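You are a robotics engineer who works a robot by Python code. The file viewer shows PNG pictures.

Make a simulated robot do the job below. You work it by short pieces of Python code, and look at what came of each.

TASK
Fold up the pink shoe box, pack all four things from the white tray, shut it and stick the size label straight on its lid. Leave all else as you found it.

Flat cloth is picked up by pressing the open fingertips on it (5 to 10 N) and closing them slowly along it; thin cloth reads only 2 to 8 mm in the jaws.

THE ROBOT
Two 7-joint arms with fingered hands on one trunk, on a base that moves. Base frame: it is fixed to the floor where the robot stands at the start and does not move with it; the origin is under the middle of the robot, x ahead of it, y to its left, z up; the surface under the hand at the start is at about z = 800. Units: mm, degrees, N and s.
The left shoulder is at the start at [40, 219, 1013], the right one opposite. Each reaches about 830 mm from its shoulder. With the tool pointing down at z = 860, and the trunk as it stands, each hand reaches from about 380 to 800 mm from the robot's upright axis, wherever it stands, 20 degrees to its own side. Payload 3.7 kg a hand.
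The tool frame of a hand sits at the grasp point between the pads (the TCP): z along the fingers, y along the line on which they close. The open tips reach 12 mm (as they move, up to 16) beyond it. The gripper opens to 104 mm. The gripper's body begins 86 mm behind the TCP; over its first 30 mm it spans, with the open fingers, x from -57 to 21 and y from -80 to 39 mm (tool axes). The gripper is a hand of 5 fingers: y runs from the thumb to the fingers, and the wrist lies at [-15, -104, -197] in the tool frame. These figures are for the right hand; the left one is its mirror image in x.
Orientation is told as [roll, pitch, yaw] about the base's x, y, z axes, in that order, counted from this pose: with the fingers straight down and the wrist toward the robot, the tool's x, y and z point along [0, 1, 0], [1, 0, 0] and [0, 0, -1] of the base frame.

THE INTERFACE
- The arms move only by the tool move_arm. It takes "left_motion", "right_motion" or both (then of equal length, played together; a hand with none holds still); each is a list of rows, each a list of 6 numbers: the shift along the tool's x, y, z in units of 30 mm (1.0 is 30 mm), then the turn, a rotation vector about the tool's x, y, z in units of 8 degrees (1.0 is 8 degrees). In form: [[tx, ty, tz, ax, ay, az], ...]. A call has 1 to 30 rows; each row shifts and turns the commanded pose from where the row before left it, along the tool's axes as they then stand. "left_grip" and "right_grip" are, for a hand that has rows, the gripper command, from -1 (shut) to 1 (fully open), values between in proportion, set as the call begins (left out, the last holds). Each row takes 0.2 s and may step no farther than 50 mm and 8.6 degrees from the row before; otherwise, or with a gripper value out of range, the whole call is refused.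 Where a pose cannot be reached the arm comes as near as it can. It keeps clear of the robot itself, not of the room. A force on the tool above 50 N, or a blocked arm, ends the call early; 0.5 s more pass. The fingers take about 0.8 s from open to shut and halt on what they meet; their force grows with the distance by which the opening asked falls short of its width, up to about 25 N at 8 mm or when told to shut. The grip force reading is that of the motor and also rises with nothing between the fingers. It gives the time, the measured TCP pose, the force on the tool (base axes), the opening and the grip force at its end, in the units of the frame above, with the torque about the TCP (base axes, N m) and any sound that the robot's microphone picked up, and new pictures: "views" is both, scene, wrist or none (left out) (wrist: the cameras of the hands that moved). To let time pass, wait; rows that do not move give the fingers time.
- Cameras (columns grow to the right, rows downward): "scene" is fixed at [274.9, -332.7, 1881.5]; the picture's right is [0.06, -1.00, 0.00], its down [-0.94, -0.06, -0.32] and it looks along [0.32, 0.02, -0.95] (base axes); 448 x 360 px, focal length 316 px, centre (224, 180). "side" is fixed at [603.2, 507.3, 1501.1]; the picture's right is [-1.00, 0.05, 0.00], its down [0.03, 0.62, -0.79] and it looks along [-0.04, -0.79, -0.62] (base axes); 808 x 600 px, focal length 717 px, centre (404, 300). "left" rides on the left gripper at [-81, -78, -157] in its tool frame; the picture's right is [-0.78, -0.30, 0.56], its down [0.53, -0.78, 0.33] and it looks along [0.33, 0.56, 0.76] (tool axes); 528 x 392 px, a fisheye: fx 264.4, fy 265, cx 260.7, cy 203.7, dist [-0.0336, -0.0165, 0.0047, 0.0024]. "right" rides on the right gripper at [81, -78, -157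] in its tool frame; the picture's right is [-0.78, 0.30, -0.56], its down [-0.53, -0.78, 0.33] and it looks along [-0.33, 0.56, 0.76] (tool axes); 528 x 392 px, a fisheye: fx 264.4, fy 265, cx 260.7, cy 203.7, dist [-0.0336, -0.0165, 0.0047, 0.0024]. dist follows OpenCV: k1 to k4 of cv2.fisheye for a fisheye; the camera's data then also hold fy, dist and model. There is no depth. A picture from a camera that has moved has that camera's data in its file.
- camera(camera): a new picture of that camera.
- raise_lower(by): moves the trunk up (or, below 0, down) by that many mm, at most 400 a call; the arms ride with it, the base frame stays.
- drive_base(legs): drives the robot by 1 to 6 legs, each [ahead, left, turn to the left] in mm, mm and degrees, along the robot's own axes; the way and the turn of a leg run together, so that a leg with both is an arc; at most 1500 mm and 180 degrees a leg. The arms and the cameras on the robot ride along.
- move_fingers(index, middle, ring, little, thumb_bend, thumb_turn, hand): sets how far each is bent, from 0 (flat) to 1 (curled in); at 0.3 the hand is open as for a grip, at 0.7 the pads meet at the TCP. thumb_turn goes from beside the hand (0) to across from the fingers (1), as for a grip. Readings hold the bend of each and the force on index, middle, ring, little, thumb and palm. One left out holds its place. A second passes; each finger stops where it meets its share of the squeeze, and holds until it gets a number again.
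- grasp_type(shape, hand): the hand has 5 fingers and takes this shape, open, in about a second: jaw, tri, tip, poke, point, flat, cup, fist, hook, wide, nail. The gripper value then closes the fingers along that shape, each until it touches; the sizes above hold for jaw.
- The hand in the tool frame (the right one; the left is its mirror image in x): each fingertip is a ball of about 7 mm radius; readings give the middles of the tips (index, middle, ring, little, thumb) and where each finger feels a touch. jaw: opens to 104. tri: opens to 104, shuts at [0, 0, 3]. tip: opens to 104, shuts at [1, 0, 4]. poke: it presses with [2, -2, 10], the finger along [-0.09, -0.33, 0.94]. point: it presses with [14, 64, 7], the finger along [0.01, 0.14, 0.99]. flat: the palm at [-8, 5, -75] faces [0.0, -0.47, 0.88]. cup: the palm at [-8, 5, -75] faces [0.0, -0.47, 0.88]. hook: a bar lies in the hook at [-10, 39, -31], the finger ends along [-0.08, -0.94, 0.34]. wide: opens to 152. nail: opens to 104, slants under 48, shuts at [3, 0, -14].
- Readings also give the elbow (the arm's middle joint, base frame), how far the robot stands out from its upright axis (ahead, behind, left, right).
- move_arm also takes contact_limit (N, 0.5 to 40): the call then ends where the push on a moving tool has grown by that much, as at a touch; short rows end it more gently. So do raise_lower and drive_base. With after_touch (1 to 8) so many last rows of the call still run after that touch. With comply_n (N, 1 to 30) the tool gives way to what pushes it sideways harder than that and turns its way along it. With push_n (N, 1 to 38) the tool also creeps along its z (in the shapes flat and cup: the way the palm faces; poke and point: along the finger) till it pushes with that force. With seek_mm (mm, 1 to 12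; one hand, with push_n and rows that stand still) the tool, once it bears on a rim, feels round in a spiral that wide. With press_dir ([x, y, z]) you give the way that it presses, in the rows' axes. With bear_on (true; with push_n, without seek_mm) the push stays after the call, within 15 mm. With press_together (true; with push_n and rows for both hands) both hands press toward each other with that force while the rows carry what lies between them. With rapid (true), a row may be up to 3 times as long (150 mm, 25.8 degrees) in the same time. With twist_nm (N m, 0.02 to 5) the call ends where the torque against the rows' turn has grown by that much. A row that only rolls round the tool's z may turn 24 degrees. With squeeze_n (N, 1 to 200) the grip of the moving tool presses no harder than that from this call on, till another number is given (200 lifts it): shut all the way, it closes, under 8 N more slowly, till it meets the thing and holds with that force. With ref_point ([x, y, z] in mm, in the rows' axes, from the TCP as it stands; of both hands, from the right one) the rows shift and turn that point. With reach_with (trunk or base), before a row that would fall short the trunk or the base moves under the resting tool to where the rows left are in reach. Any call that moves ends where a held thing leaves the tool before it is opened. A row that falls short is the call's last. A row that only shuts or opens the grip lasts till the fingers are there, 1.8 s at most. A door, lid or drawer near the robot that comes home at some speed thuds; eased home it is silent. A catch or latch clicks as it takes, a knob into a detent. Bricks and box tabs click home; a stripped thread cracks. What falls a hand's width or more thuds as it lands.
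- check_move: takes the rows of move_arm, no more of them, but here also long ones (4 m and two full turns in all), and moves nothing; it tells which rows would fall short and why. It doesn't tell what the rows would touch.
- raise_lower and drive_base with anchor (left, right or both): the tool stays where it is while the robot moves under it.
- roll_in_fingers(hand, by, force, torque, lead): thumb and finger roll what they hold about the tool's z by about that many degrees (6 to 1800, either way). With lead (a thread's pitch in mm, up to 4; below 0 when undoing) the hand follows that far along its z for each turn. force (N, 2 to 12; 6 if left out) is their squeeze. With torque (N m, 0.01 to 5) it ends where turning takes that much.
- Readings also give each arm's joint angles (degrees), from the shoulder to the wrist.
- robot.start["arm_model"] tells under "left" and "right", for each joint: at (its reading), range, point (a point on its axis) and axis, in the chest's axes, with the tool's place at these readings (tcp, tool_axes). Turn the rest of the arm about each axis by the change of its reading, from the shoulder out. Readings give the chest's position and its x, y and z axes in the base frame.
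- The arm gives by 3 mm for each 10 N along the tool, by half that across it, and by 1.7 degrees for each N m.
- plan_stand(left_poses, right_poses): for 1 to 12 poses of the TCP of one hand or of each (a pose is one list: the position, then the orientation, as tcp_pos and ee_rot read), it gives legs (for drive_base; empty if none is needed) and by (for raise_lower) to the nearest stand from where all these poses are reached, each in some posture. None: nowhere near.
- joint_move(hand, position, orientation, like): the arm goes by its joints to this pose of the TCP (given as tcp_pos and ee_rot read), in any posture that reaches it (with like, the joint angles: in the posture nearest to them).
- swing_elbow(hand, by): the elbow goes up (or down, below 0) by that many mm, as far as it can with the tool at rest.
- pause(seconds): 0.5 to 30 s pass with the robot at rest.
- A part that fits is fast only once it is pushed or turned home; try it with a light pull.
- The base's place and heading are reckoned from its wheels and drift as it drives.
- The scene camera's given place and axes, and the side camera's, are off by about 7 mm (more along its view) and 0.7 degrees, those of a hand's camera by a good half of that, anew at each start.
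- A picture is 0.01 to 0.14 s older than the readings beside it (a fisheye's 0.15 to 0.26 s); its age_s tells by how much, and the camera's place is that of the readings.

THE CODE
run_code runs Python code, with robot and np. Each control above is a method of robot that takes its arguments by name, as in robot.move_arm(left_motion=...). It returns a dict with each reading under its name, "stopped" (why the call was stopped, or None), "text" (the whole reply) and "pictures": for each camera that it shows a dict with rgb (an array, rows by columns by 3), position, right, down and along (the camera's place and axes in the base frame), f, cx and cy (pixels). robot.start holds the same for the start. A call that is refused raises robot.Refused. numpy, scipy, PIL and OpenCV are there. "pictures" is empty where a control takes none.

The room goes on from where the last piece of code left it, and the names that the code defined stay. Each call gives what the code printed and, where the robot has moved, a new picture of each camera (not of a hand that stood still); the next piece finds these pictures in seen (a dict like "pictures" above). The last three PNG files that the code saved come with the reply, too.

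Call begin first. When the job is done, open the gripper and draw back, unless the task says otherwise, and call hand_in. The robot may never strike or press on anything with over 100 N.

Request:
begin()

```text
The code runs in /workdir/runs/start0.
clock: 0.0
left_tcp_pos: [557.0, 196.8, 1006.8]
left_ee_rot: [0.1, 0.1, -0.1]
left_force: [0.8, 0.0, -0.3]
left_torque: [-0.02, -0.02, -0.02]
left_opening: 103.4
left_gripper_force: 0.0
left_shape: jaw
left_bend: [0.3, 0.3, 0.3, 0.3, 0.3, 0.97]
left_finger forces: [0.0, 0.0, 0.0, 0.0, 0.0, 0.0]
left_fingertips: [[-6.2, 58.6, 2.5], [10.7, 60.1, 3.3], [27.6, 59.8, 0.6], [43.1, 56.8, -19.2], [0.8, -58.7, 1.7]]
left_joint angles: [85.6, 32.6, -44.4, 91.9, 54.9, -107.7, 39.6]
left_elbow: [316.7, 380.4, 1006.6]
right_tcp_pos: [433.0, -234.1, 1095.4]
right_ee_rot: [0.1, 0.1, 0.0]
right_force: [-0.1, 0.3, 0.7]
right_torque: [0.03, 0.01, -0.01]
right_opening: 103.8
right_gripper_force: 0.1
right_shape: jaw
right_bend: [0.3, 0.3, 0.3, 0.3, 0.3, 0.97]
right_finger forces: [0.0, 0.0, 0.1, 0.0, 0.0, 0.0]
right_fingertips: [[6.1, 57.9, 3.0], [-10.4, 59.4, 3.8], [-28.1, 59.5, -0.1], [-43.0, 56.6, -18.9], [0.2, -59.0, 2.0]]
right_joint angles: [105.8, 47.5, -51.3, 105.3, -98.7, 115.2, -129.0]
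right_elbow: [254.1, -442.7, 1087.2]
trunk travel left (down, up): [-250.0, 221.0]
robot x, y, heading: [1.1, -2.4, 0.2]
stands out: [633.0, 419.0, 457.0, 521.0]
chest position: [2.5, -1.3, 1011.2]
chest axes: [[1.0, 0.0, -0.0018], [0.0, 1.0, 0.0003], [0.0018, -0.0003, 1.0]]
at 0 s; pictures: scene, right, left, side
```

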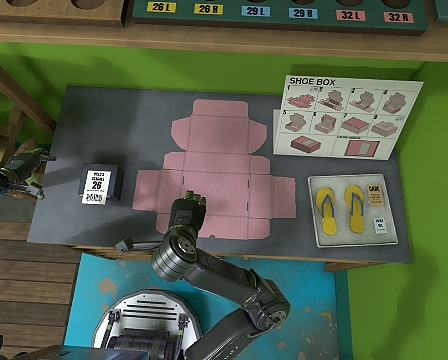

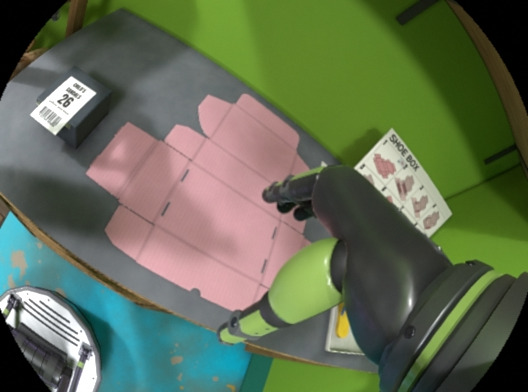

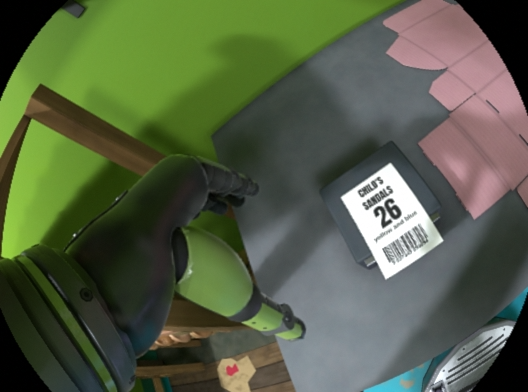

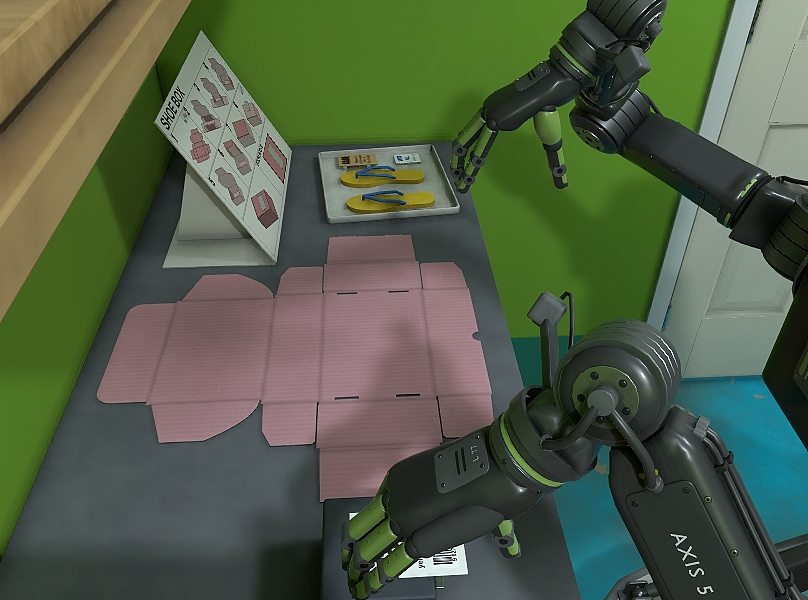

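```python
import cv2, numpy as np, json
from PIL import Image
S=robot.start
for k,v in S.items():
    if k not in ('pictures','text'): print(k, v)
for k,p in S['pictures'].items():
    print(k,{a:b for a,b in p.items() if a!='rgb'})
def up(p,name,box=None,s=3):
    im=p['rgb'] if isinstance(p,dict) else p
    if box is not None: im=im[box[1]:box[3],box[0]:box[2]]
    im=cv2.resize(im,None,fx=s,fy=s,interpolation=cv2.INTER_CUBIC)
    Image.fromarray(im).save(name)
up(S['pictures']['scene'],'a.png',None,3)
up(S['pictures']['scene'],'b.png',(265,65,430,170),8)
up(S['pictures']['side'],'c.png',(80,120,520,520),3)
```

```text
stopped None
clock 0.0
left_tcp_pos [557.0, 196.8, 1006.8]
left_ee_rot [0.1, 0.1, -0.1]
left_force [0.8, 0.0, -0.3]
left_torque [-0.02, -0.02, -0.02]
left_opening 103.4
left_gripper_force 0.0
left_shape jaw
left_bend [0.3, 0.3, 0.3, 0.3, 0.3, 0.97]
left_finger forces [0.0, 0.0, 0.0, 0.0, 0.0, 0.0]
left_fingertips [[-6.2, 58.6, 2.5], [10.7, 60.1, 3.3], [27.6, 59.8, 0.6], [43.1, 56.8, -19.2], [0.8, -58.7, 1.7]]
left_joint angles [85.6, 32.6, -44.4, 91.9, 54.9, -107.7, 39.6]
left_elbow [316.7, 380.4, 1006.6]
right_tcp_pos [433.0, -234.1, 1095.4]
right_ee_rot [0.1, 0.1, 0.0]
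right_force [-0.1, 0.3, 0.7]
right_torque [0.03, 0.01, -0.01]
right_opening 103.8
right_gripper_force 0.1
right_shape jaw
right_bend [0.3, 0.3, 0.3, 0.3, 0.3, 0.97]
right_finger forces [0.0, 0.0, 0.1, 0.0, 0.0, 0.0]
right_fingertips [[6.1, 57.9, 3.0], [-10.4, 59.4, 3.8], [-28.1, 59.5, -0.1], [-43.0, 56.6, -18.9], [0.2, -59.0, 2.0]]
right_joint angles [105.8, 47.5, -51.3, 105.3, -98.7, 115.2, -129.0]
right_elbow [254.1, -442.7, 1087.2]
trunk travel left (down, up) [-250.0, 221.0]
robot x, y, heading [1.1, -2.4, 0.2]
stands out [633.0, 419.0, 457.0, 521.0]
chest position [2.5, -1.3, 1011.2]
chest axes [[1.0, 0.0, -0.0018], [0.0, 1.0, 0.0003], [0.0018, -0.0003, 1.0]]
arm_model {'left': {'at': [85.58, 32.6, -44.36, 91.88, 54.88, -107.73, 39.55], 'range': [[-66.0, 170.0], [-23.0, 147.0], [-147.0, 147.0], [2.0, 144.0], [-164.0, 164.0], [-115.0, 115.0], [-172.0, 172.0]], 'point': [[38.2, 150.9, 0.6], [38.2, 219.5, 0.6], [118.2, 270.7, -5.5], [313.3, 378.6, -5.9], [368.0, 332.1, 57.6], [448.0, 211.4, 194.2], [481.2, 211.4, 150.4]], 'axis': [[0.0, -1.0, 0.0003], [0.0754, 0.0003, 0.9972], [-0.8401, -0.5387, 0.0637], [0.3313, -0.6025, -0.7261], [-0.4017, 0.6062, -0.6864], [-0.5077, -0.7712, -0.3841], [-0.6036, 0.0003, 0.7973]], 'slides': [False, False, False, False, False, False, False], 'tcp': [552.9, 196.3, -2.8], 'tool_axes': [[0.0, 1.0, -0.0004], [1.0, 0.0, 0.0023], [0.0023, -0.0004, -1.0]]}, 'right': {'at': [105.81, 47.51, -51.33, 105.32, -98.72, 115.17, -129.0], 'range': [[-66.0, 170.0], [-23.0, 147.0], [-147.0, 147.0], [2.0, 144.0], [-164.0, 164.0], [-115.0, 115.0], [-172.0, 172.0]], 'point': [[38.2, -150.3, 0.7], [38.2, -218.8, 0.7], [100.0, -289.0, 18.4], [251.9, -442.1, 74.7], [284.9, -387.6, 146.3], [324.2, -247.5, 282.2], [357.4, -247.6, 238.3]], 'axis': [[0.0, -1.0, 0.0003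], [0.2742, -0.0003, -0.9617], [0.6496, -0.7373, 0.1854], [-0.6572, -0.4219, 0.6246], [0.1971, 0.7037, 0.6826], [-0.6195, 0.6291, -0.4696], [0.6039, -0.0004, -0.7971]], 'slides': [False, False, False, False, False, False, False], 'tcp': [429.1, -232.6, 85.2], 'tool_axes': [[-0.0001, 1.0, -0.0005], [1.0, 0.0001, 0.0026], [0.0026, -0.0005, -1.0]]}}
scene {'position': array([ 274.9, -332.7, 1881.5]), 'right': array([ 0.0632, -0.998 ,  0.    ]), 'down': array([-0.944 , -0.0598, -0.3244]), 'along': array([ 0.3237,  0.0205, -0.9459]), 'f': 315.9, 'cx': 224.0, 'cy': 180.0, 'age_s': 0.057}
right {'position': array([ 354.4, -152.3, 1253.4]), 'right': array([ 0.2955, -0.7763,  0.5568]), 'down': array([-0.7767, -0.5346, -0.3331]), 'along': array([ 0.5563, -0.3341, -0.7609]), 'f': 264.4, 'cx': 260.7, 'cy': 203.7, 'fy': 265.0, 'dist': array([-0.0336, -0.0165,  0.0047,  0.0024]), 'model': 'fisheye', 'age_s': 0.186}
left {'position': array([ 477.5,  114.5, 1164.3]), 'right': array([-0.2971, -0.775 , -0.5578]), 'down': array([-0.7769,  0.5359, -0.3307]), 'along': array([ 0.5552,  0.335 , -0.7613]), 'f': 264.4, 'cx': 260.7, 'cy': 203.7, 'fy': 265.0, 'dist': array([-0.0336, -0.0165,  0.0047,  0.0024]), 'model': 'fisheye', 'age_s': 0.2}
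side {'position': array([ 603.2,  507.3, 1501.1]), 'right': array([-0.9988,  0.0498,  0.    ]), 'down': array([ 0.0307,  0.6154, -0.7876]), 'along': array([-0.0392, -0.7866, -0.6162]), 'f': 716.9, 'cx': 404.0, 'cy': 300.0, 'age_s': 0.083}
at 0 s; pictures: a.png, b.png, c.png
```

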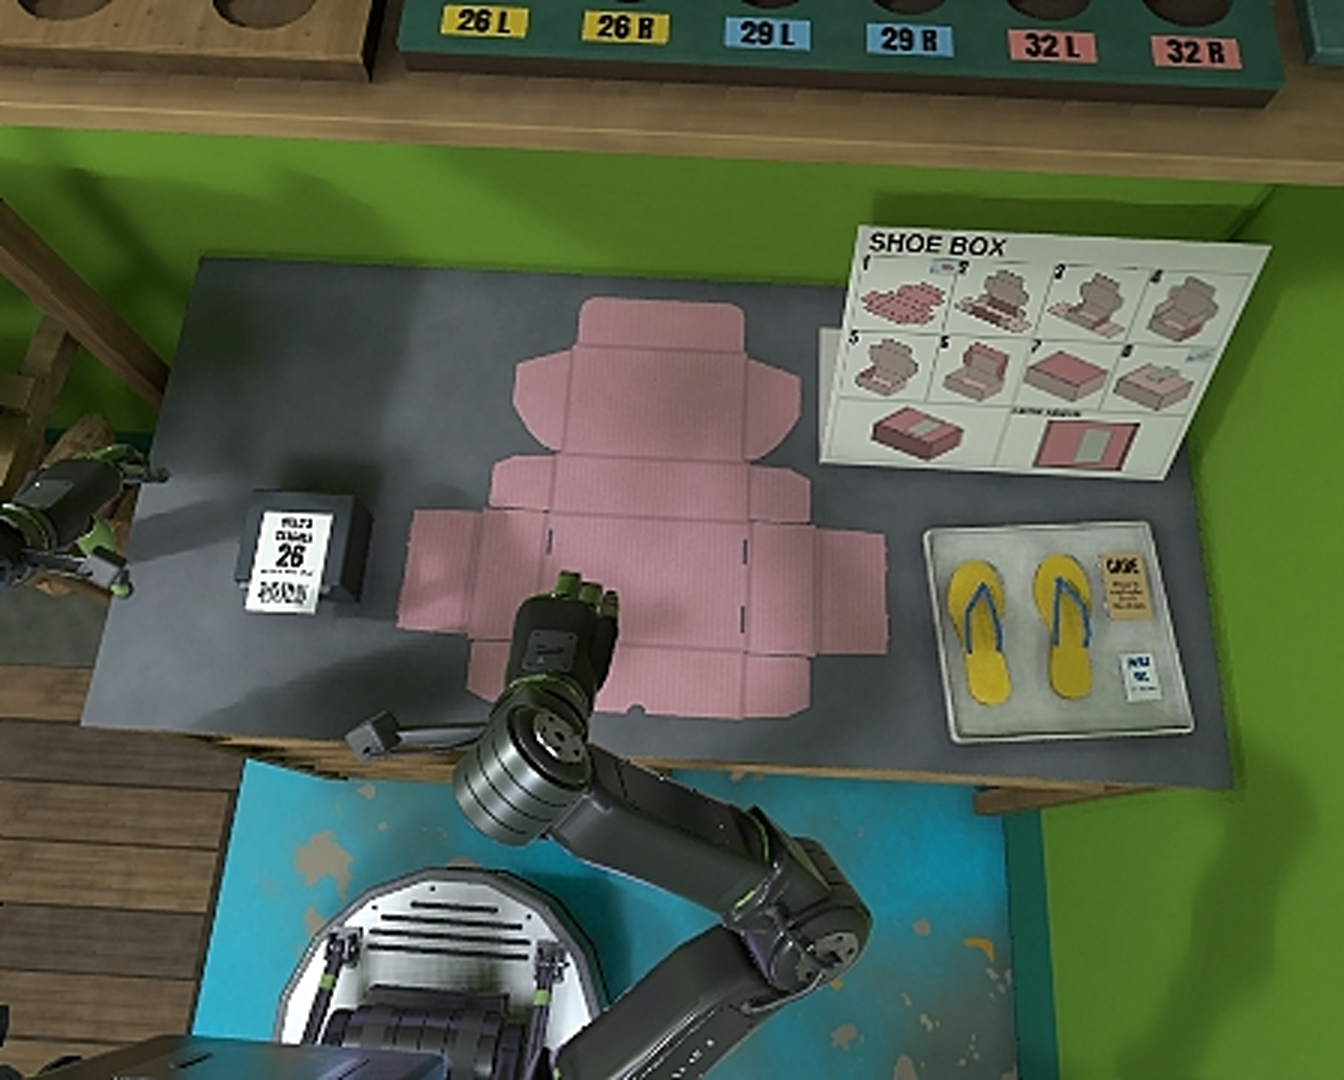

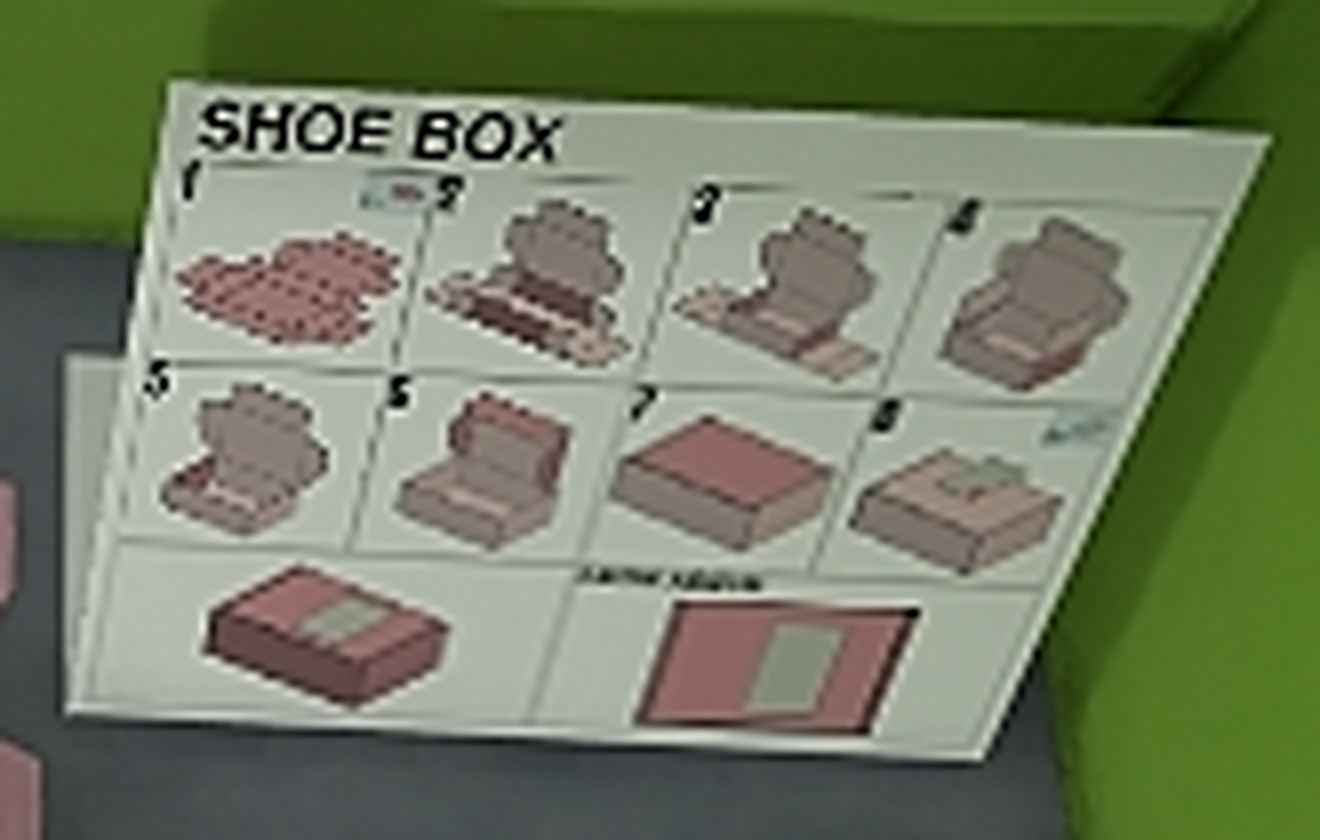

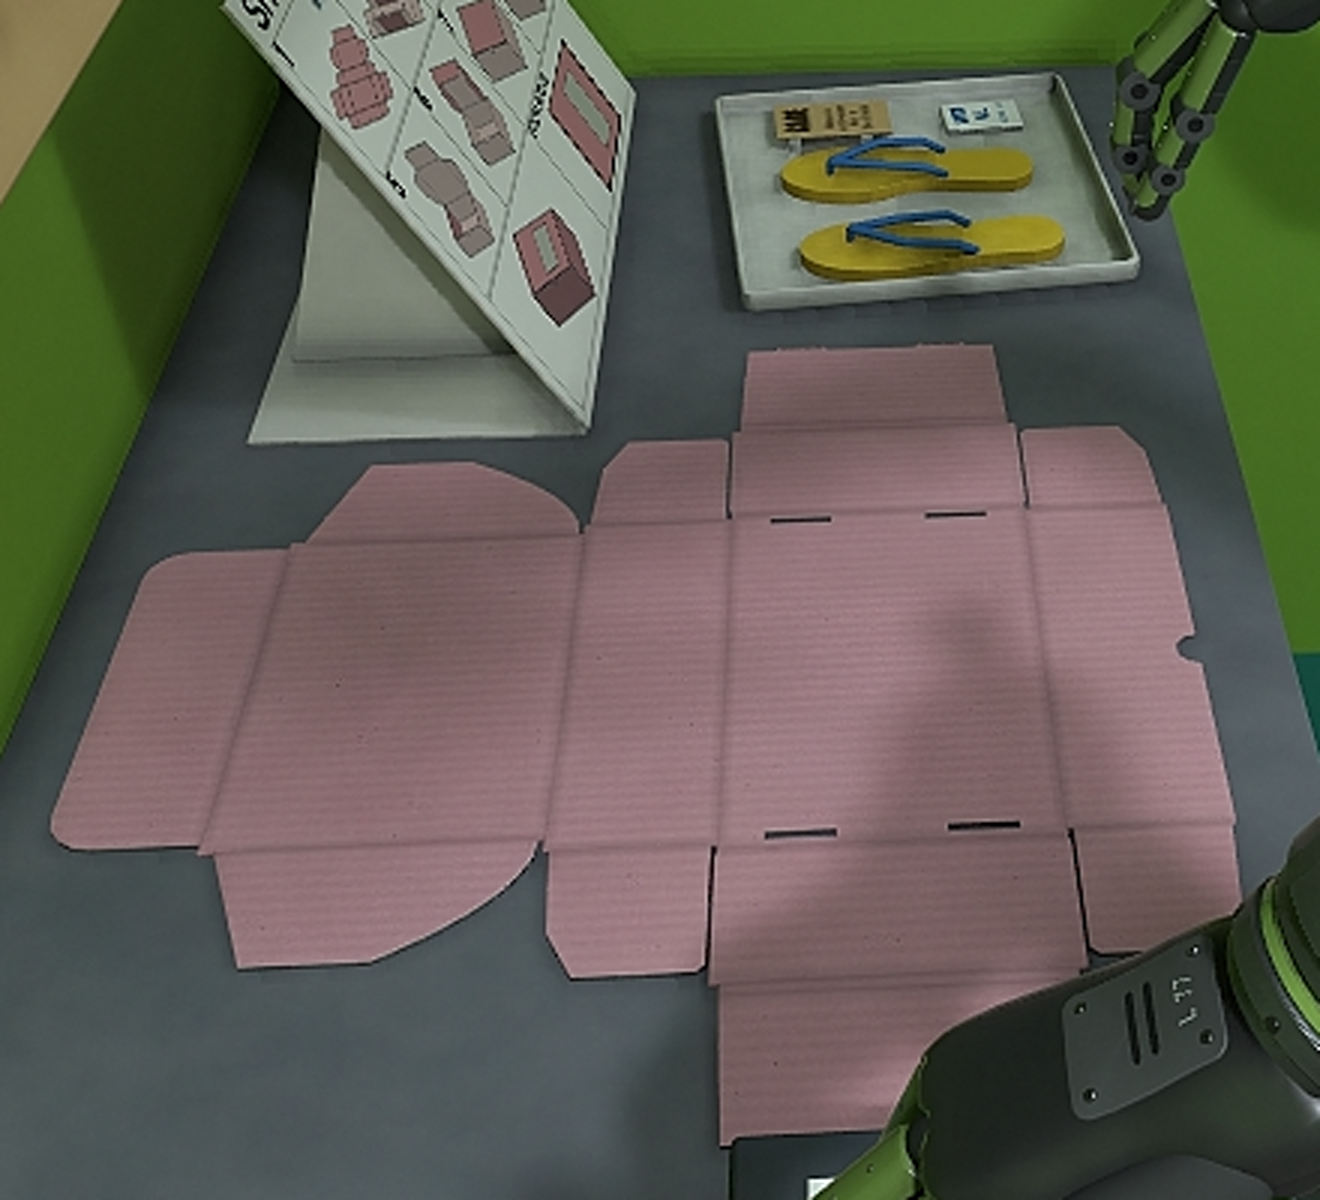

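```python
from scipy.spatial.transform import Rotation as Rot, Slerp
R0=np.array([[0,1,0],[1,0,0],[0,0,-1.]]).T
def rpy2R(rpy): return Rot.from_euler('xyz',rpy,degrees=True).as_matrix()@R0
def R2rpy(R): return Rot.from_matrix(R@R0.T).as_euler('xyz',degrees=True)
def ray(p,u,v):
    if p.get('model')=='fisheye':
        K=np.array([[p['f'],0,p['cx']],[0,p['fy'],p['cy']],[0,0,1.]])
        x=(u-p['cx'])/p['f']; y=(v-p['cy'])/p['fy']; rd=np.hypot(x,y); k=p['dist']
        th=rd
        for _ in range(20):
            f=th*(1+k[0]*th**2+k[1]*th**4+k[2]*th**6+k[3]*th**8)-rd
            df=1+3*k[0]*th**2+5*k[1]*th**4+7*k[2]*th**6+9*k[3]*th**8
            th-=f/df
        d=np.array([np.sin(th)*x/max(rd,1e-9),np.sin(th)*y/max(rd,1e-9),np.cos(th)])
    else:
        d=np.array([(u-p['cx'])/p['f'],(v-p['cy'])/p['f'],1.])
    d=d[0]*np.array(p['right'])+d[1]*np.array(p['down'])+d[2]*np.array(p['along'])
    return np.array(p['position'],float),d/np.linalg.norm(d)
def proj(p,X):
    X=np.atleast_2d(np.array(X,float))-np.array(p['position'])
    x=X@np.array(p['right']);y=X@np.array(p['down']);z=X@np.array(p['along'])
    if p.get('model')=='fisheye':
        r=np.hypot(x,y); th=np.arctan2(r,z);k=p['dist']
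        rd=th*(1+k[0]*th**2+k[1]*th**4+k[2]*th**6+k[3]*th**8)
        s=rd/np.maximum(r,1e-9)
        return np.stack([p['cx']+p['f']*x*s,p['cy']+p['fy']*y*s],-1)
    return np.stack([p['cx']+p['f']*x/z,p['cy']+p['f']*y/z],-1)
def onz(p,u,v,z):
    o,d=ray(p,u,v); return o+d*(z-o[2])/d[2]
def tri(obs):
    A=np.zeros((3,3));b=np.zeros(3);rs=[]
    for p,u,v in obs:
        o,d=ray(p,u,v);M=np.eye(3)-np.outer(d,d);A+=M;b+=M@o;rs.append((o,M))
    X=np.linalg.solve(A,b)
    return X,[round(float(np.linalg.norm(M@(X-o))),1) for o,M in rs]
def ortho(p,xr,yr,z,s=2.0,grid=50,name=None):
    # top view: image right = -y, image up = +x
    xs=np.arange(xr[1],xr[0],-1/s); ys=np.arange(yr[1],yr[0],-1/s)
    Y,X=np.meshgrid(ys,xs)
    P=np.stack([X.ravel(),Y.ravel(),np.full(X.size,z)],-1)
    uv=proj(p,P).reshape(X.shape+(2,)).astype(np.float32)
    im=cv2.remap(p['rgb'],uv[...,0],uv[...,1],cv2.INTER_CUBIC).copy()
    if grid:
        for x in np.arange(np.ceil(xr[0]/grid)*grid,xr[1],grid):
            r=int((xr[1]-x)*s); cv2.line(im,(0,r),(12,r),(255,255,0),1); cv2.putText(im,str(int(x)),(14,r+4),0,0.45,(255,255,0),1)
            for y in np.arange(np.ceil(yr[0]/grid)*grid,yr[1],grid):
                c=int((yr[1]-y)*s); cv2.drawMarker(im,(c,r),(0,255,255),cv2.MARKER_CROSS,5,1)
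        for y in np.arange(np.ceil(yr[0]/grid)*grid,yr[1],grid):
            c=int((yr[1]-y)*s); cv2.line(im,(c,0),(c,12),(255,255,0),1); cv2.putText(im,str(int(y)),(c-16,26),0,0.45,(255,255,0),1)
    if name: Image.fromarray(im).save(name)
    return im
np.set_printoptions(precision=1,suppress=True,linewidth=160)
P=S['pictures']
def sd(u,v): return (P['side'],80+u/3-1/3,120+v/3-1/3)
def sc(u,v): return (P['scene'],u/3-1/3,v/3-1/3)
for a,b in [((888,535),(749,351)),((888,654),(993,345)),((414,510),(721,1143)),((745,551),(800,520)),((743,619),(955,515)),((550,541),(800,833)),((637,708),(1182,648))]:
    print(tri([sc(*a),sd(*b)]))
ortho(P['side'],(330,950),(-620,100),802,1.8,name='a.png')
ortho(P['scene'],(330,950),(-900,350),802,1.2,name='b.png')
ortho(P['right'],(330,950),(-620,100),802,1.8,name='c.png')
```

```text
(array([ 675.8, -569.6,  802. ]), [7.1, 7.1])
(array([ 530. , -568.5,  802.4]), [8.0, 8.0])
(array([666.8,   2.6, 815.9]), [7.4, 7.4])
(array([ 643. , -397.6,  806.5]), [7.2, 7.2])
(array([ 560.1, -399. ,  805.6]), [7.9, 7.9])
(array([ 639.5, -164.2,  810.7]), [7.3, 7.3])
(array([ 450.9, -284.3,  806.5]), [10.3, 10.3])
at 0 s; pictures: a.png, b.png, c.png
```

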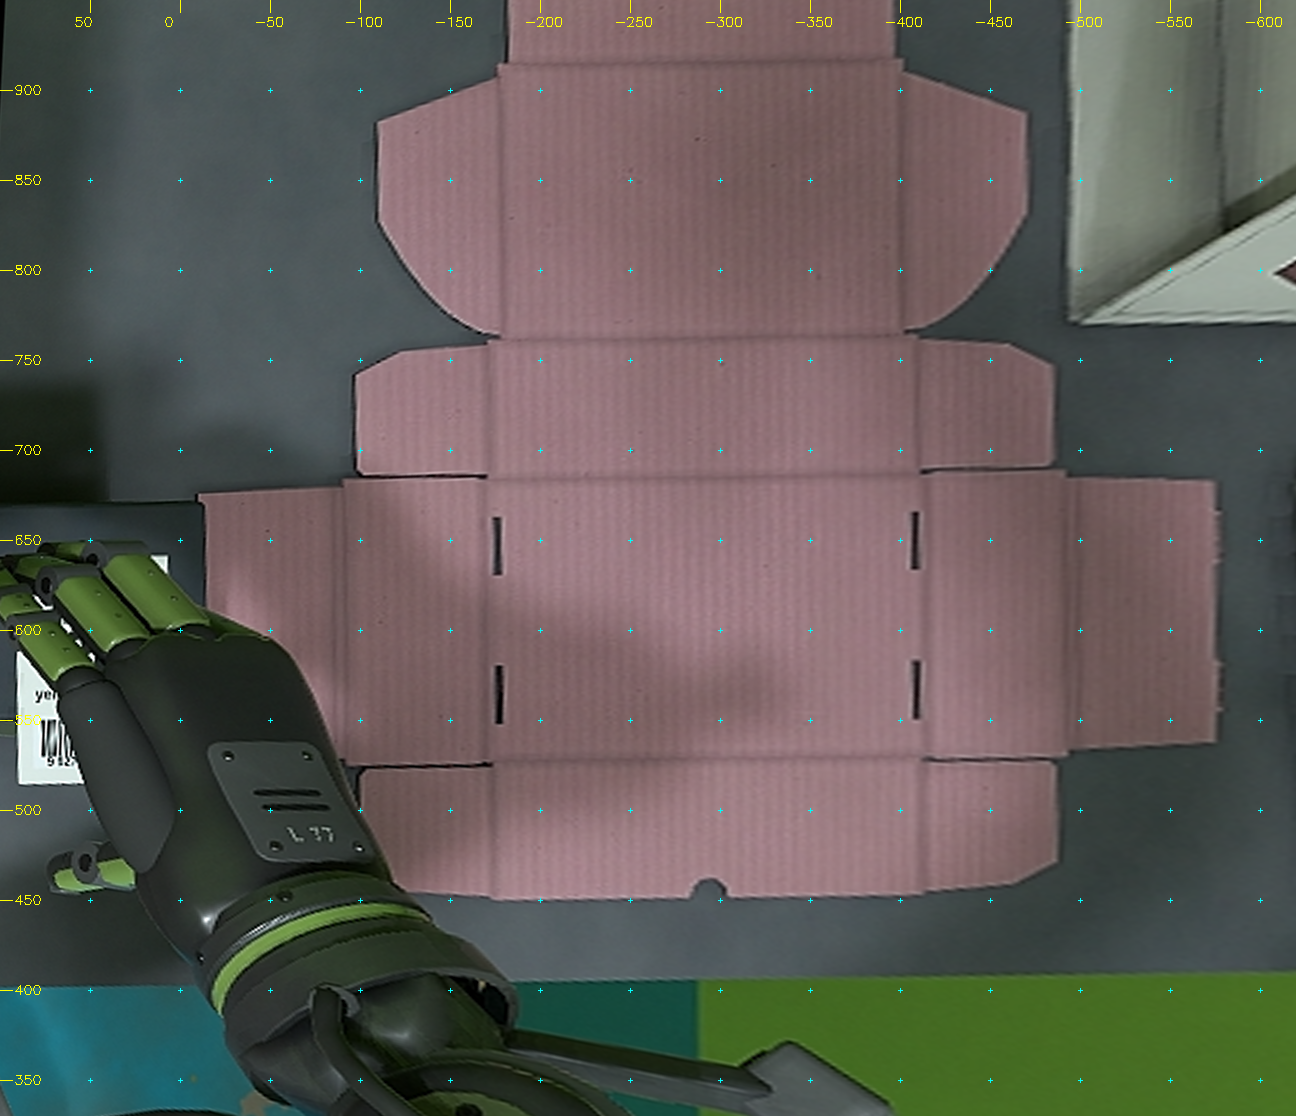

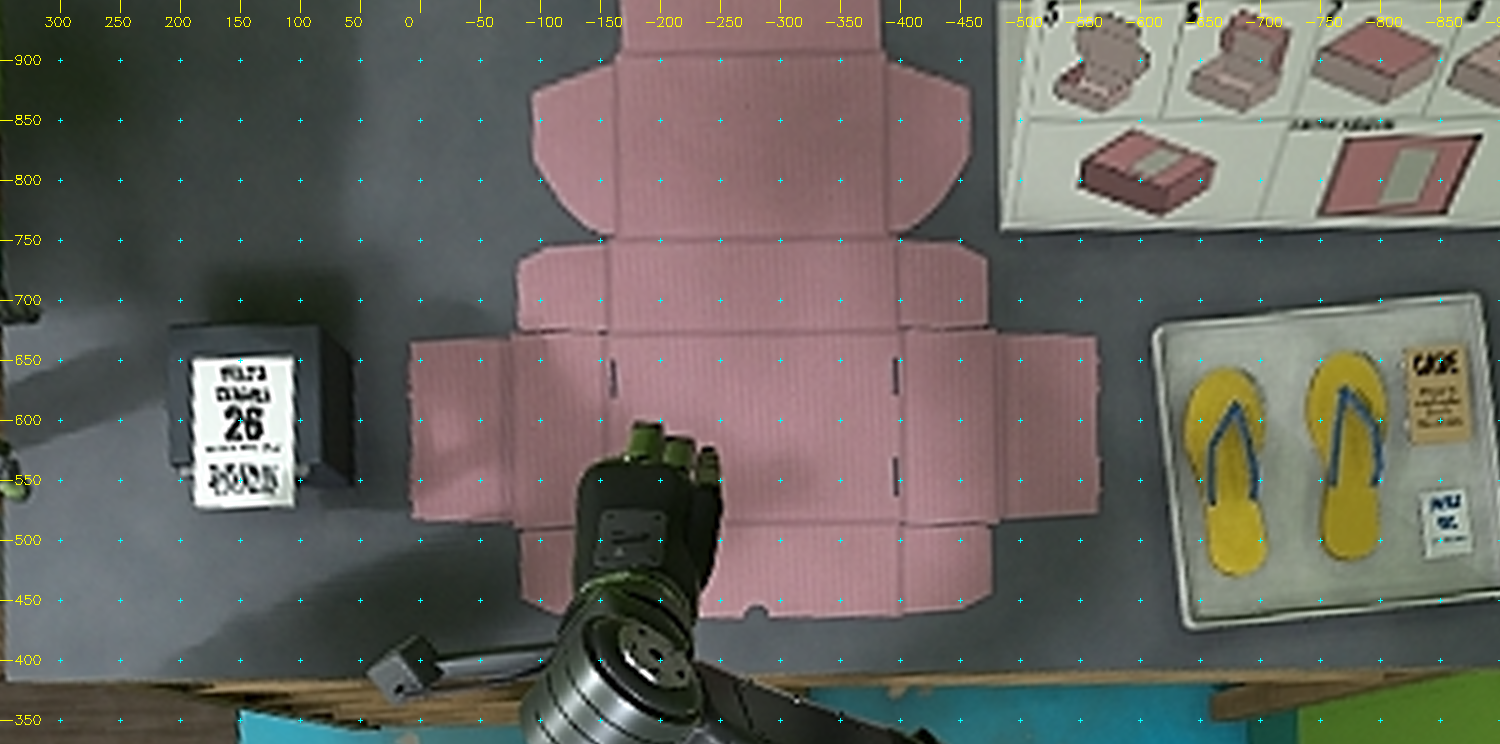

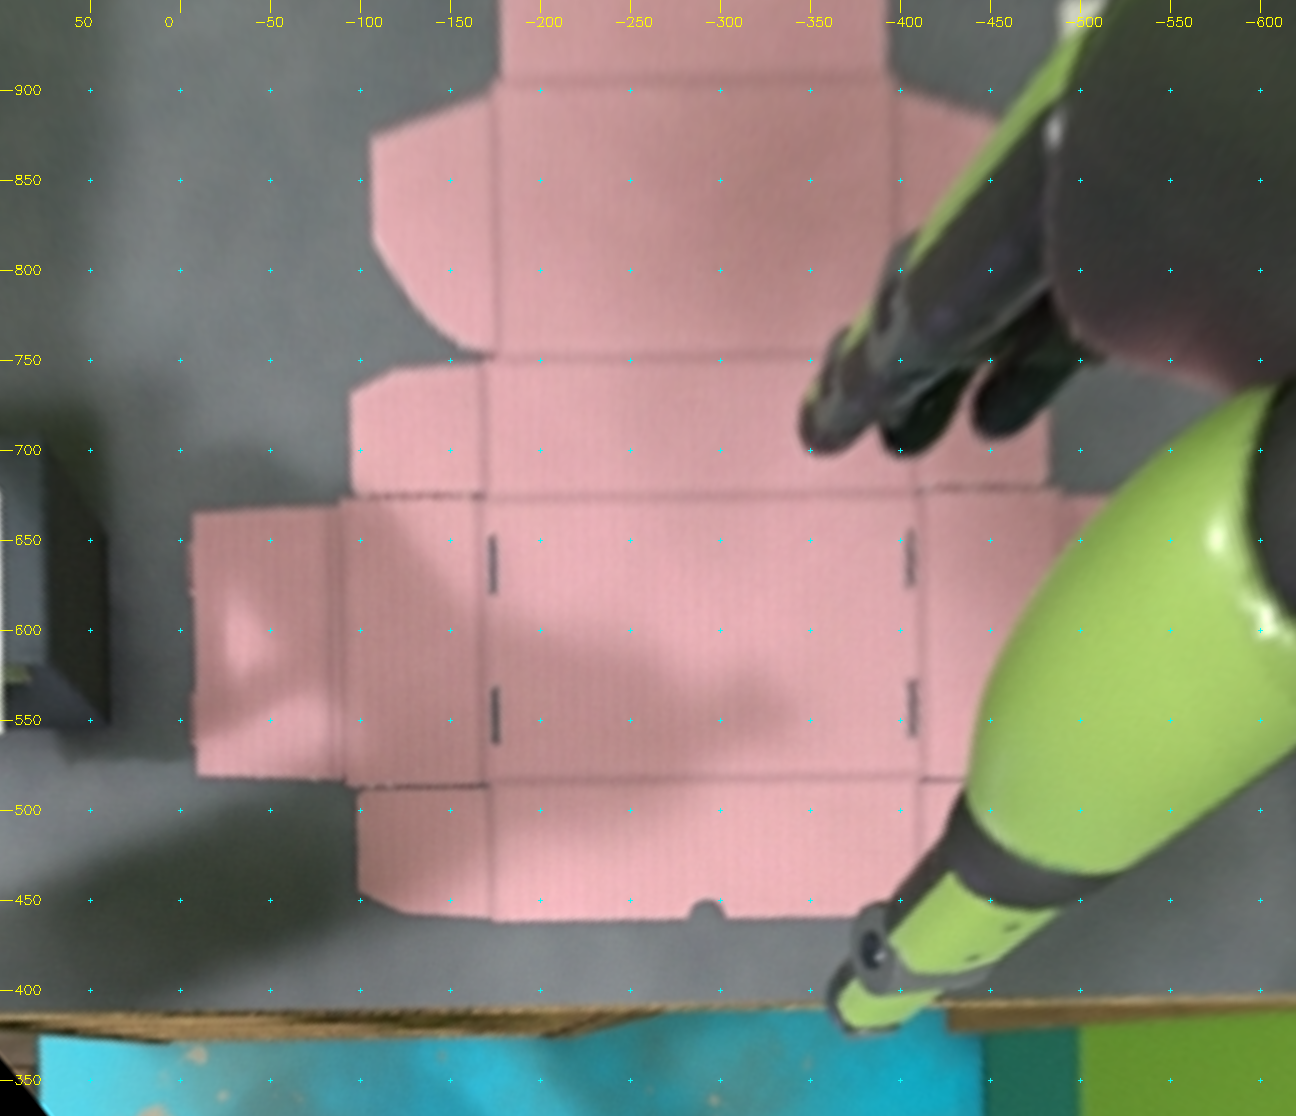

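```python
ST=dict(S)
def upd(r):
    global ST,LAST
    LAST=r
    for k,v in r.items():
        if k not in('pictures','text'): ST[k]=v
    return r
def pose(h): return np.array(ST[h+'_tcp_pos'],float),rpy2R(ST[h+'_ee_rot'])
def rows_between(p0,Ra,p1,Rb,step=25,ang=7,n=None):
    dp=np.linalg.norm(p1-p0); da=np.degrees(np.linalg.norm(Rot.from_matrix(Ra.T@Rb).as_rotvec()))
    if n is None: n=max(1,int(np.ceil(max(dp/step,da/ang)-1e-6)))
    rv=Rot.from_matrix(Ra.T@Rb).as_rotvec()/n
    out=[];R=Ra.copy()
    for i in range(n):
        t=R.T@((p1-p0)/n)
        out.append(list(t/30)+list(np.degrees(rv)/8))
        R=R@Rot.from_rotvec(rv).as_matrix()
    return [[float(x) for x in r] for r in out]
def asR(o,cur=None):
    if o is None: return cur
    o=np.array(o,float)
    return o if o.shape==(3,3) else rpy2R(o)
def path_rows(h,wps,step=25,ang=7,start=None,each=None):
    p,R=start if start is not None else pose(h); rows=[]
    for w in wps:
        q=np.array(w[0],float) if w[0] is not None else p; Q=asR(w[1],R)
        rows+=rows_between(p,R,q,Q,step,ang,n=each); p,R=q,Q
    return rows
def rep(h=None,r=None):
    r=r or LAST
    for x in ([h] if h else ['left','right']):
        print(x,'p',ST[x+'_tcp_pos'],'r',ST[x+'_ee_rot'],'F',ST[x+'_force'],'op',ST[x+'_opening'],'ff',ST[x+'_finger forces'],end=' | ')
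    ex={k:v for k,v in r.items() if not(k.startswith('left_') or k.startswith('right_') or k in('pictures','text','stopped','clock','trunk travel left (down, up)','robot x, y, heading','stands out','chest position','chest axes'))}
    print('t',ST['clock'],'STOP' if r.get('stopped') else '',r.get('stopped') or '',ex or '')
def go(h,pos=None,ori=None,step=25,ang=7,grip=None,wps=None,quiet=False,**kw):
    rows=path_rows(h,wps if wps is not None else [(pos,ori)],step,ang)
    for i in range(0,len(rows),30):
        a={h+'_motion':rows[i:i+30]}
        if grip is not None: a[h+'_grip']=grip
        r=upd(robot.move_arm(**a,**kw))
        if r['stopped']: break
    if not quiet or r['stopped']: rep(h)
    return r
def chk(h,pos=None,ori=None,wps=None):
    rows=path_rows(h,wps if wps is not None else [(pos,ori)],150,30)
    r=robot.check_move(**{h+'_motion':rows}); print(r['text']); return r
def cam(c): 
    r=robot.camera(camera=c); return r['pictures'][c]
# shelf and card
print('card corners',tri([sc(859,226),(P['side'],155,122)]),tri([sc(1271,246),(P['side'],202,31)]),tri([sc(820,462),(P['side'],275,264)]),tri([sc(1163,479),(P['side'],291,151)]))
print('table corners',onz(P['scene'],27,241,800),onz(P['scene'],67,86,800),onz(P['scene'],411,262,800))
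for z in (1200,1300,1400): print(z,onz(P['scene'],224,51,z),onz(P['side'],100,145,z))
print(robot.plan_stand(left_poses=[[596,-200,810,0,0,0],[596,-20,810,0,0,0]],right_poses=[[596,-560,810,0,0,0],[550,-850,810,0,0,0]])['text'])
```

```text
card corners (array([ 912.5, -484.8, 1063.3]), [2.5, 2.5]) (array([ 917.9, -908.6, 1059.3]), [2.6, 2.6]) (array([ 764.6, -485.5,  805.1]), [6.3, 6.3]) (array([ 769.4, -908.2,  803.3]), [6.4, 6.4])
table corners [384.3 344.3 800. ] [1004.7  347.6  800. ] [ 396.8 -947.7  800. ]
1200 [ 869.1 -295.1 1200. ] [ 858.2 -127.9 1200. ]
1300 [ 781.9 -300.6 1300. ] [ 773.5   83.  1300. ]
1400 [ 694.7 -306.1 1400. ] [ 688.8  294.  1400. ]
legs: [[75.0, -300.0, 0.0]]
by: 0.0
at 0 s; pictures: scene, side
```

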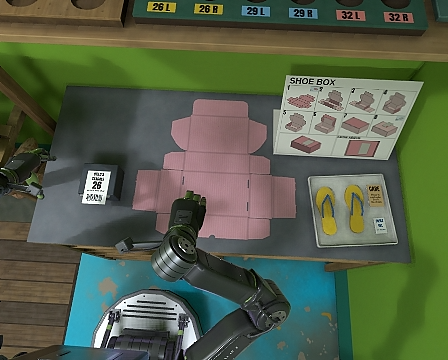

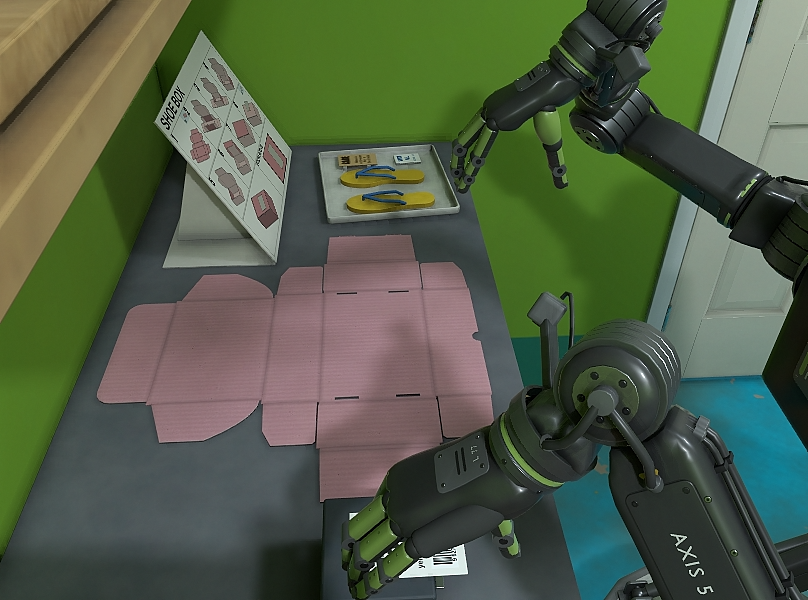

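```python
r=upd(robot.drive_base(legs=[[0,-290,0]])); print(r['text'])
```

```text
clock: 2.5
left_tcp_pos: [554.1, -92.6, 1007.2]
left_ee_rot: [0.1, 0.0, 0.4]
left_force: [-0.2, 0.1, 0.7]
left_torque: [0.02, -0.01, -0.02]
left_opening: 103.4
left_gripper_force: 0.0
left_shape: jaw
left_bend: [0.3, 0.3, 0.3, 0.3, 0.3, 0.97]
left_finger forces: [0.0, 0.0, 0.0, 0.0, 0.1, 0.0]
left_fingertips: [[-6.2, 58.6, 2.5], [10.7, 60.1, 3.3], [27.6, 59.8, 0.6], [43.1, 56.8, -19.2], [0.8, -58.7, 1.7]]
left_joint angles: [85.6, 32.5, -44.4, 91.8, 54.9, -107.8, 39.5]
left_elbow: [314.1, 89.8, 1005.7]
right_tcp_pos: [434.1, -522.5, 1096.4]
right_ee_rot: [0.1, 0.0, 0.4]
right_force: [-0.2, -0.9, 0.7]
right_torque: [0.0, -0.01, -0.04]
right_opening: 103.8
right_gripper_force: 0.1
right_shape: jaw
right_bend: [0.3, 0.3, 0.3, 0.3, 0.3, 0.97]
right_finger forces: [0.0, 0.0, 0.1, 0.0, 0.0, 0.0]
right_fingertips: [[6.1, 57.9, 3.0], [-10.4, 59.4, 3.8], [-28.1, 59.5, -0.1], [-43.0, 56.6, -18.9], [0.2, -59.0, 2.0]]
right_joint angles: [105.8, 47.5, -51.3, 105.2, -98.7, 115.2, -129.0]
right_elbow: [257.1, -731.0, 1087.2]
trunk travel left (down, up): [-250.0, 221.0]
robot x, y, heading: [3.0, -288.3, 0.5]
stands out: [633.0, 419.0, 457.0, 522.0]
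chest position: [1.3, -292.1, 1012.2]
chest axes: [[1.0, 0.0067, -0.0018], [-0.0067, 1.0, 0.0008], [0.0018, -0.0008, 1.0]]
at 3 s; pictures: scene, right, left, side
```

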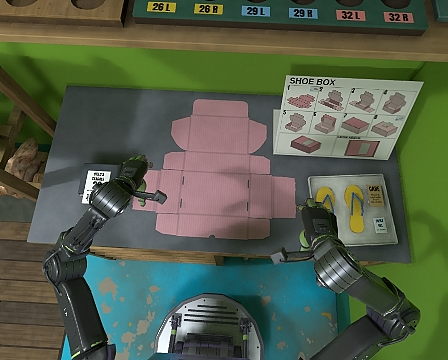

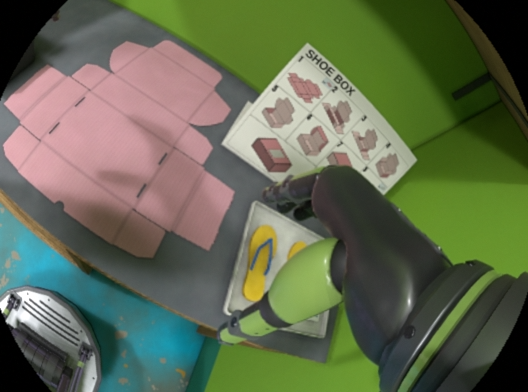

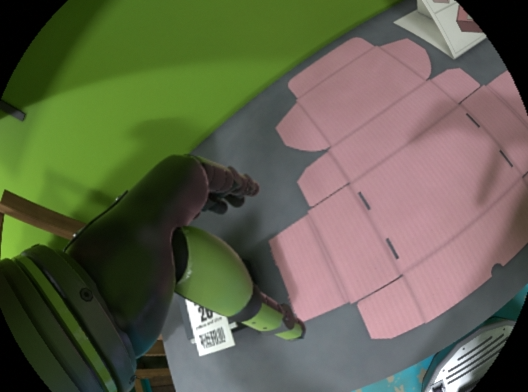

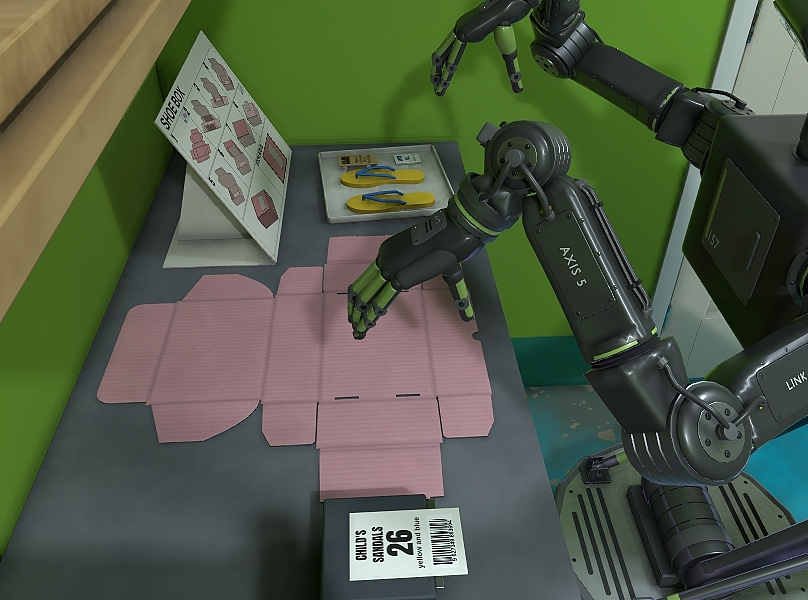

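```python
CAL=[]  # pictures for calibration
def keep(tag=''):
    for c in ('left','right'):
        if c in seen: CAL.append((c,tag,seen[c],pose(c)))
keep('a')
def view(p,center,dist_up=(0,0,1),f=900,W=1200,H=900,name=None):
    # rectilinear re-projection looking at center
    o=np.array(p['position']);a=np.array(center,float)-o;a/=np.linalg.norm(a)
    r=np.cross(a,dist_up);r/=np.linalg.norm(r);d=np.cross(a,r)
    U,V=np.meshgrid((np.arange(W)-W/2)/f,(np.arange(H)-H/2)/f)
    X=o+100*(a+U[...,None]*r+V[...,None]*d)
    uv=proj(p,X.reshape(-1,3)).reshape(H,W,2).astype(np.float32)
    im=cv2.remap(p['rgb'],uv[...,0],uv[...,1],cv2.INTER_CUBIC)
    if name: Image.fromarray(im).save(name)
    return dict(rgb=im,position=o,right=r,down=d,along=a,f=f,cx=W/2,cy=H/2)
def planeview(p,o,u,v,W,H,s=3,name=None):
    o,u,v=[np.array(x,float) for x in (o,u,v)];u/=np.linalg.norm(u);v/=np.linalg.norm(v)
    U,V=np.meshgrid(np.arange(W*s)/s,np.arange(H*s)/s)
    X=o+U[...,None]*u+V[...,None]*v
    uv=proj(p,X.reshape(-1,3)).reshape(U.shape+(2,)).astype(np.float32)
    im=cv2.remap(p['rgb'],uv[...,0],uv[...,1],cv2.INTER_CUBIC)
    if name: Image.fromarray(im).save(name)
    return im
chk('right',[660,-720,940],[0,0,-15])
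go('right',[660,-720,940],[0,0,-15])
p=cam('right')
planeview(p,[920,-475,1070],[0,-1,0],[-150,0,-258],450,320,3,'a.png');
```

```text
every row is in reach
right fingertips at the last pose, as now bent (base frame): [[716.0, -728.0, 937.0], [713.0, -745.0, 936.0], [708.0, -761.0, 940.0], [702.0, -775.0, 959.0], [601.0, -704.0, 938.0]]
right p [658.1, -720.6, 939.9] r [0.0, 0.1, -14.9] F [-0.7, 0.3, -0.9] op 103.8 ff [0.1, 0.1, 0.0, 0.0, 0.0, 0.0] | t 6.5   {"right joints allow a turn about the tool's z of": [60.0, -10.0]}
at 7 s; pictures: scene, right, side, a.png
```

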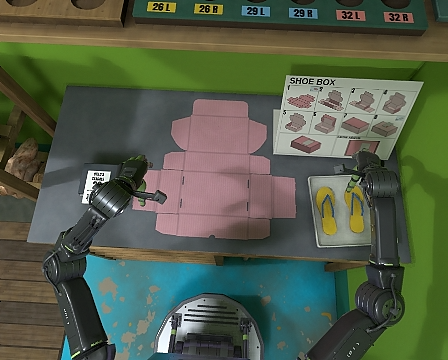

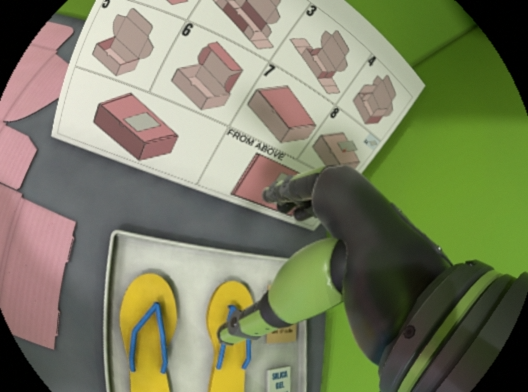

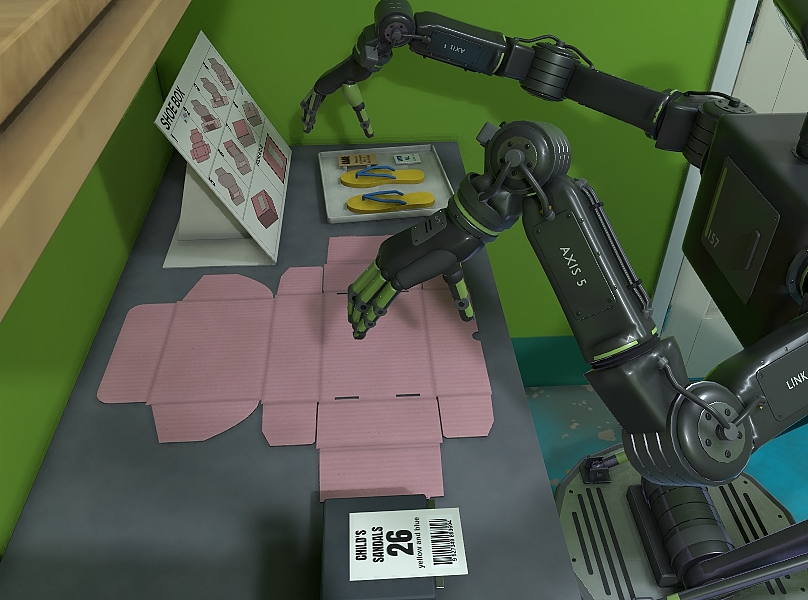

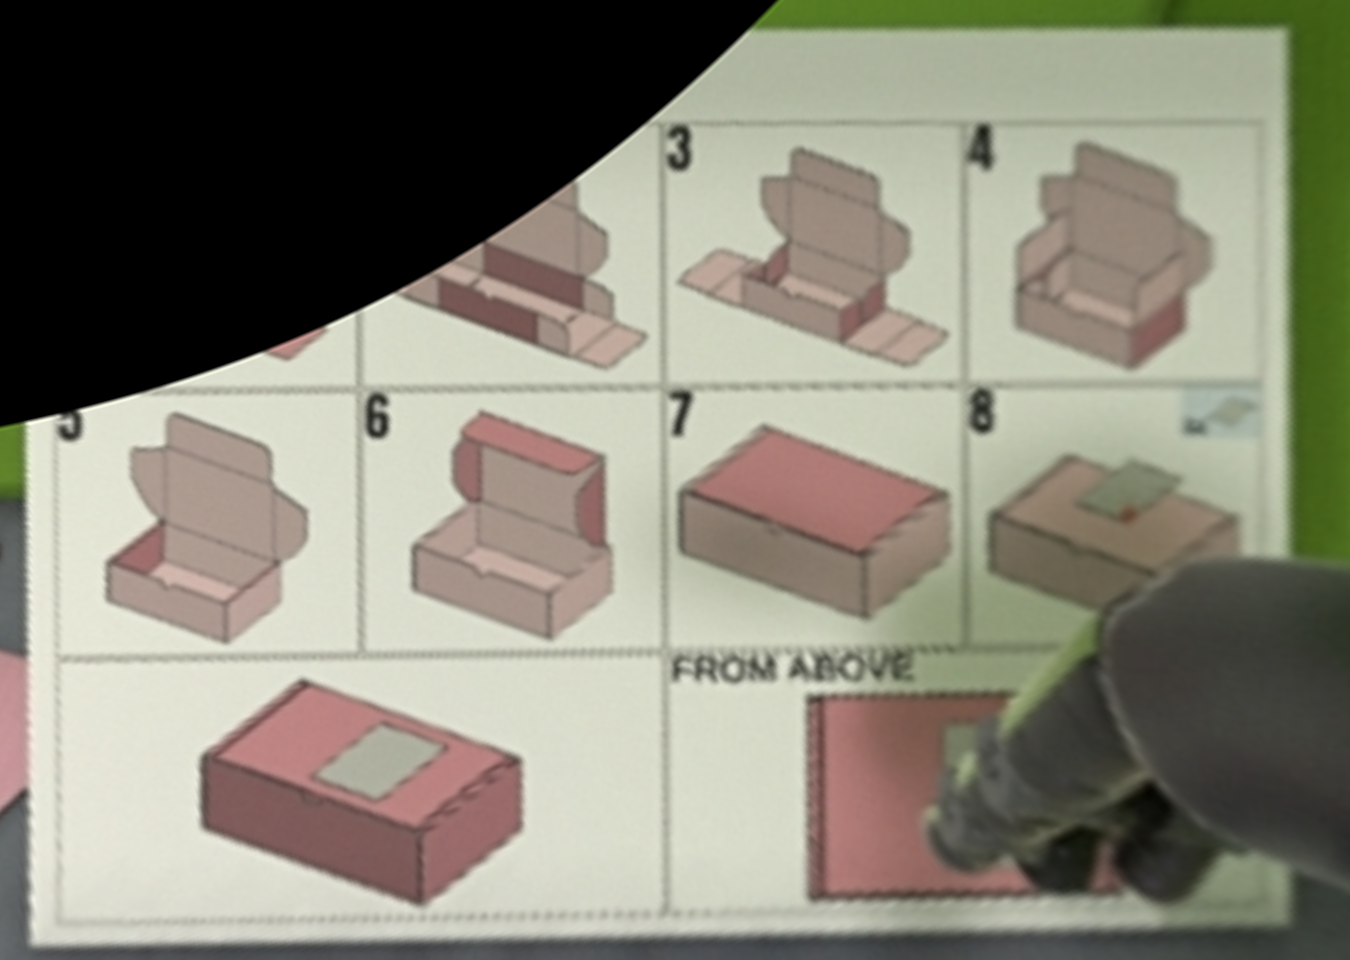

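```python
keep('b')
go('right',[640,-790,900],[0,0,-15])
p=cam('right'); CAL.append(('right','c',p,pose('right')))
planeview(p,[920,-475,1070],[0,-1,0],[-150,0,-258],450,320,3,'a.png');
go('right',[650,-640,1030],[0,-15,0])
p=cam('right'); CAL.append(('right','d',p,pose('right')))
planeview(p,[920,-475,1070],[0,-1,0],[-150,0,-258],450,320,3,'b.png');
print(ST['right_joint angles'])
```

```text
right p [640.9, -788.3, 900.2] r [-0.2, 0.1, -15.3] F [-0.1, 0.2, 0.1] op 103.8 ff [0.1, 0.0, 0.0, 0.0, 0.0, 0.1] | t 7.9   {"right joints allow a turn about the tool's z of": [70.0, 0.0]}
right p [649.6, -638.4, 1030.1] r [0.0, -15.3, 0.4] F [0.7, 0.4, -1.0] op 103.8 ff [0.0, 0.0, 0.1, 0.0, 0.1, 0.1] | t 9.9   {"right joints allow a turn about the tool's z of": [100.0, -10.0]}
[97.8, 51.0, -67.2, 75.2, -113.1, 70.5, -157.5]
at 10 s; pictures: scene, right, side, a.png, b.png
```

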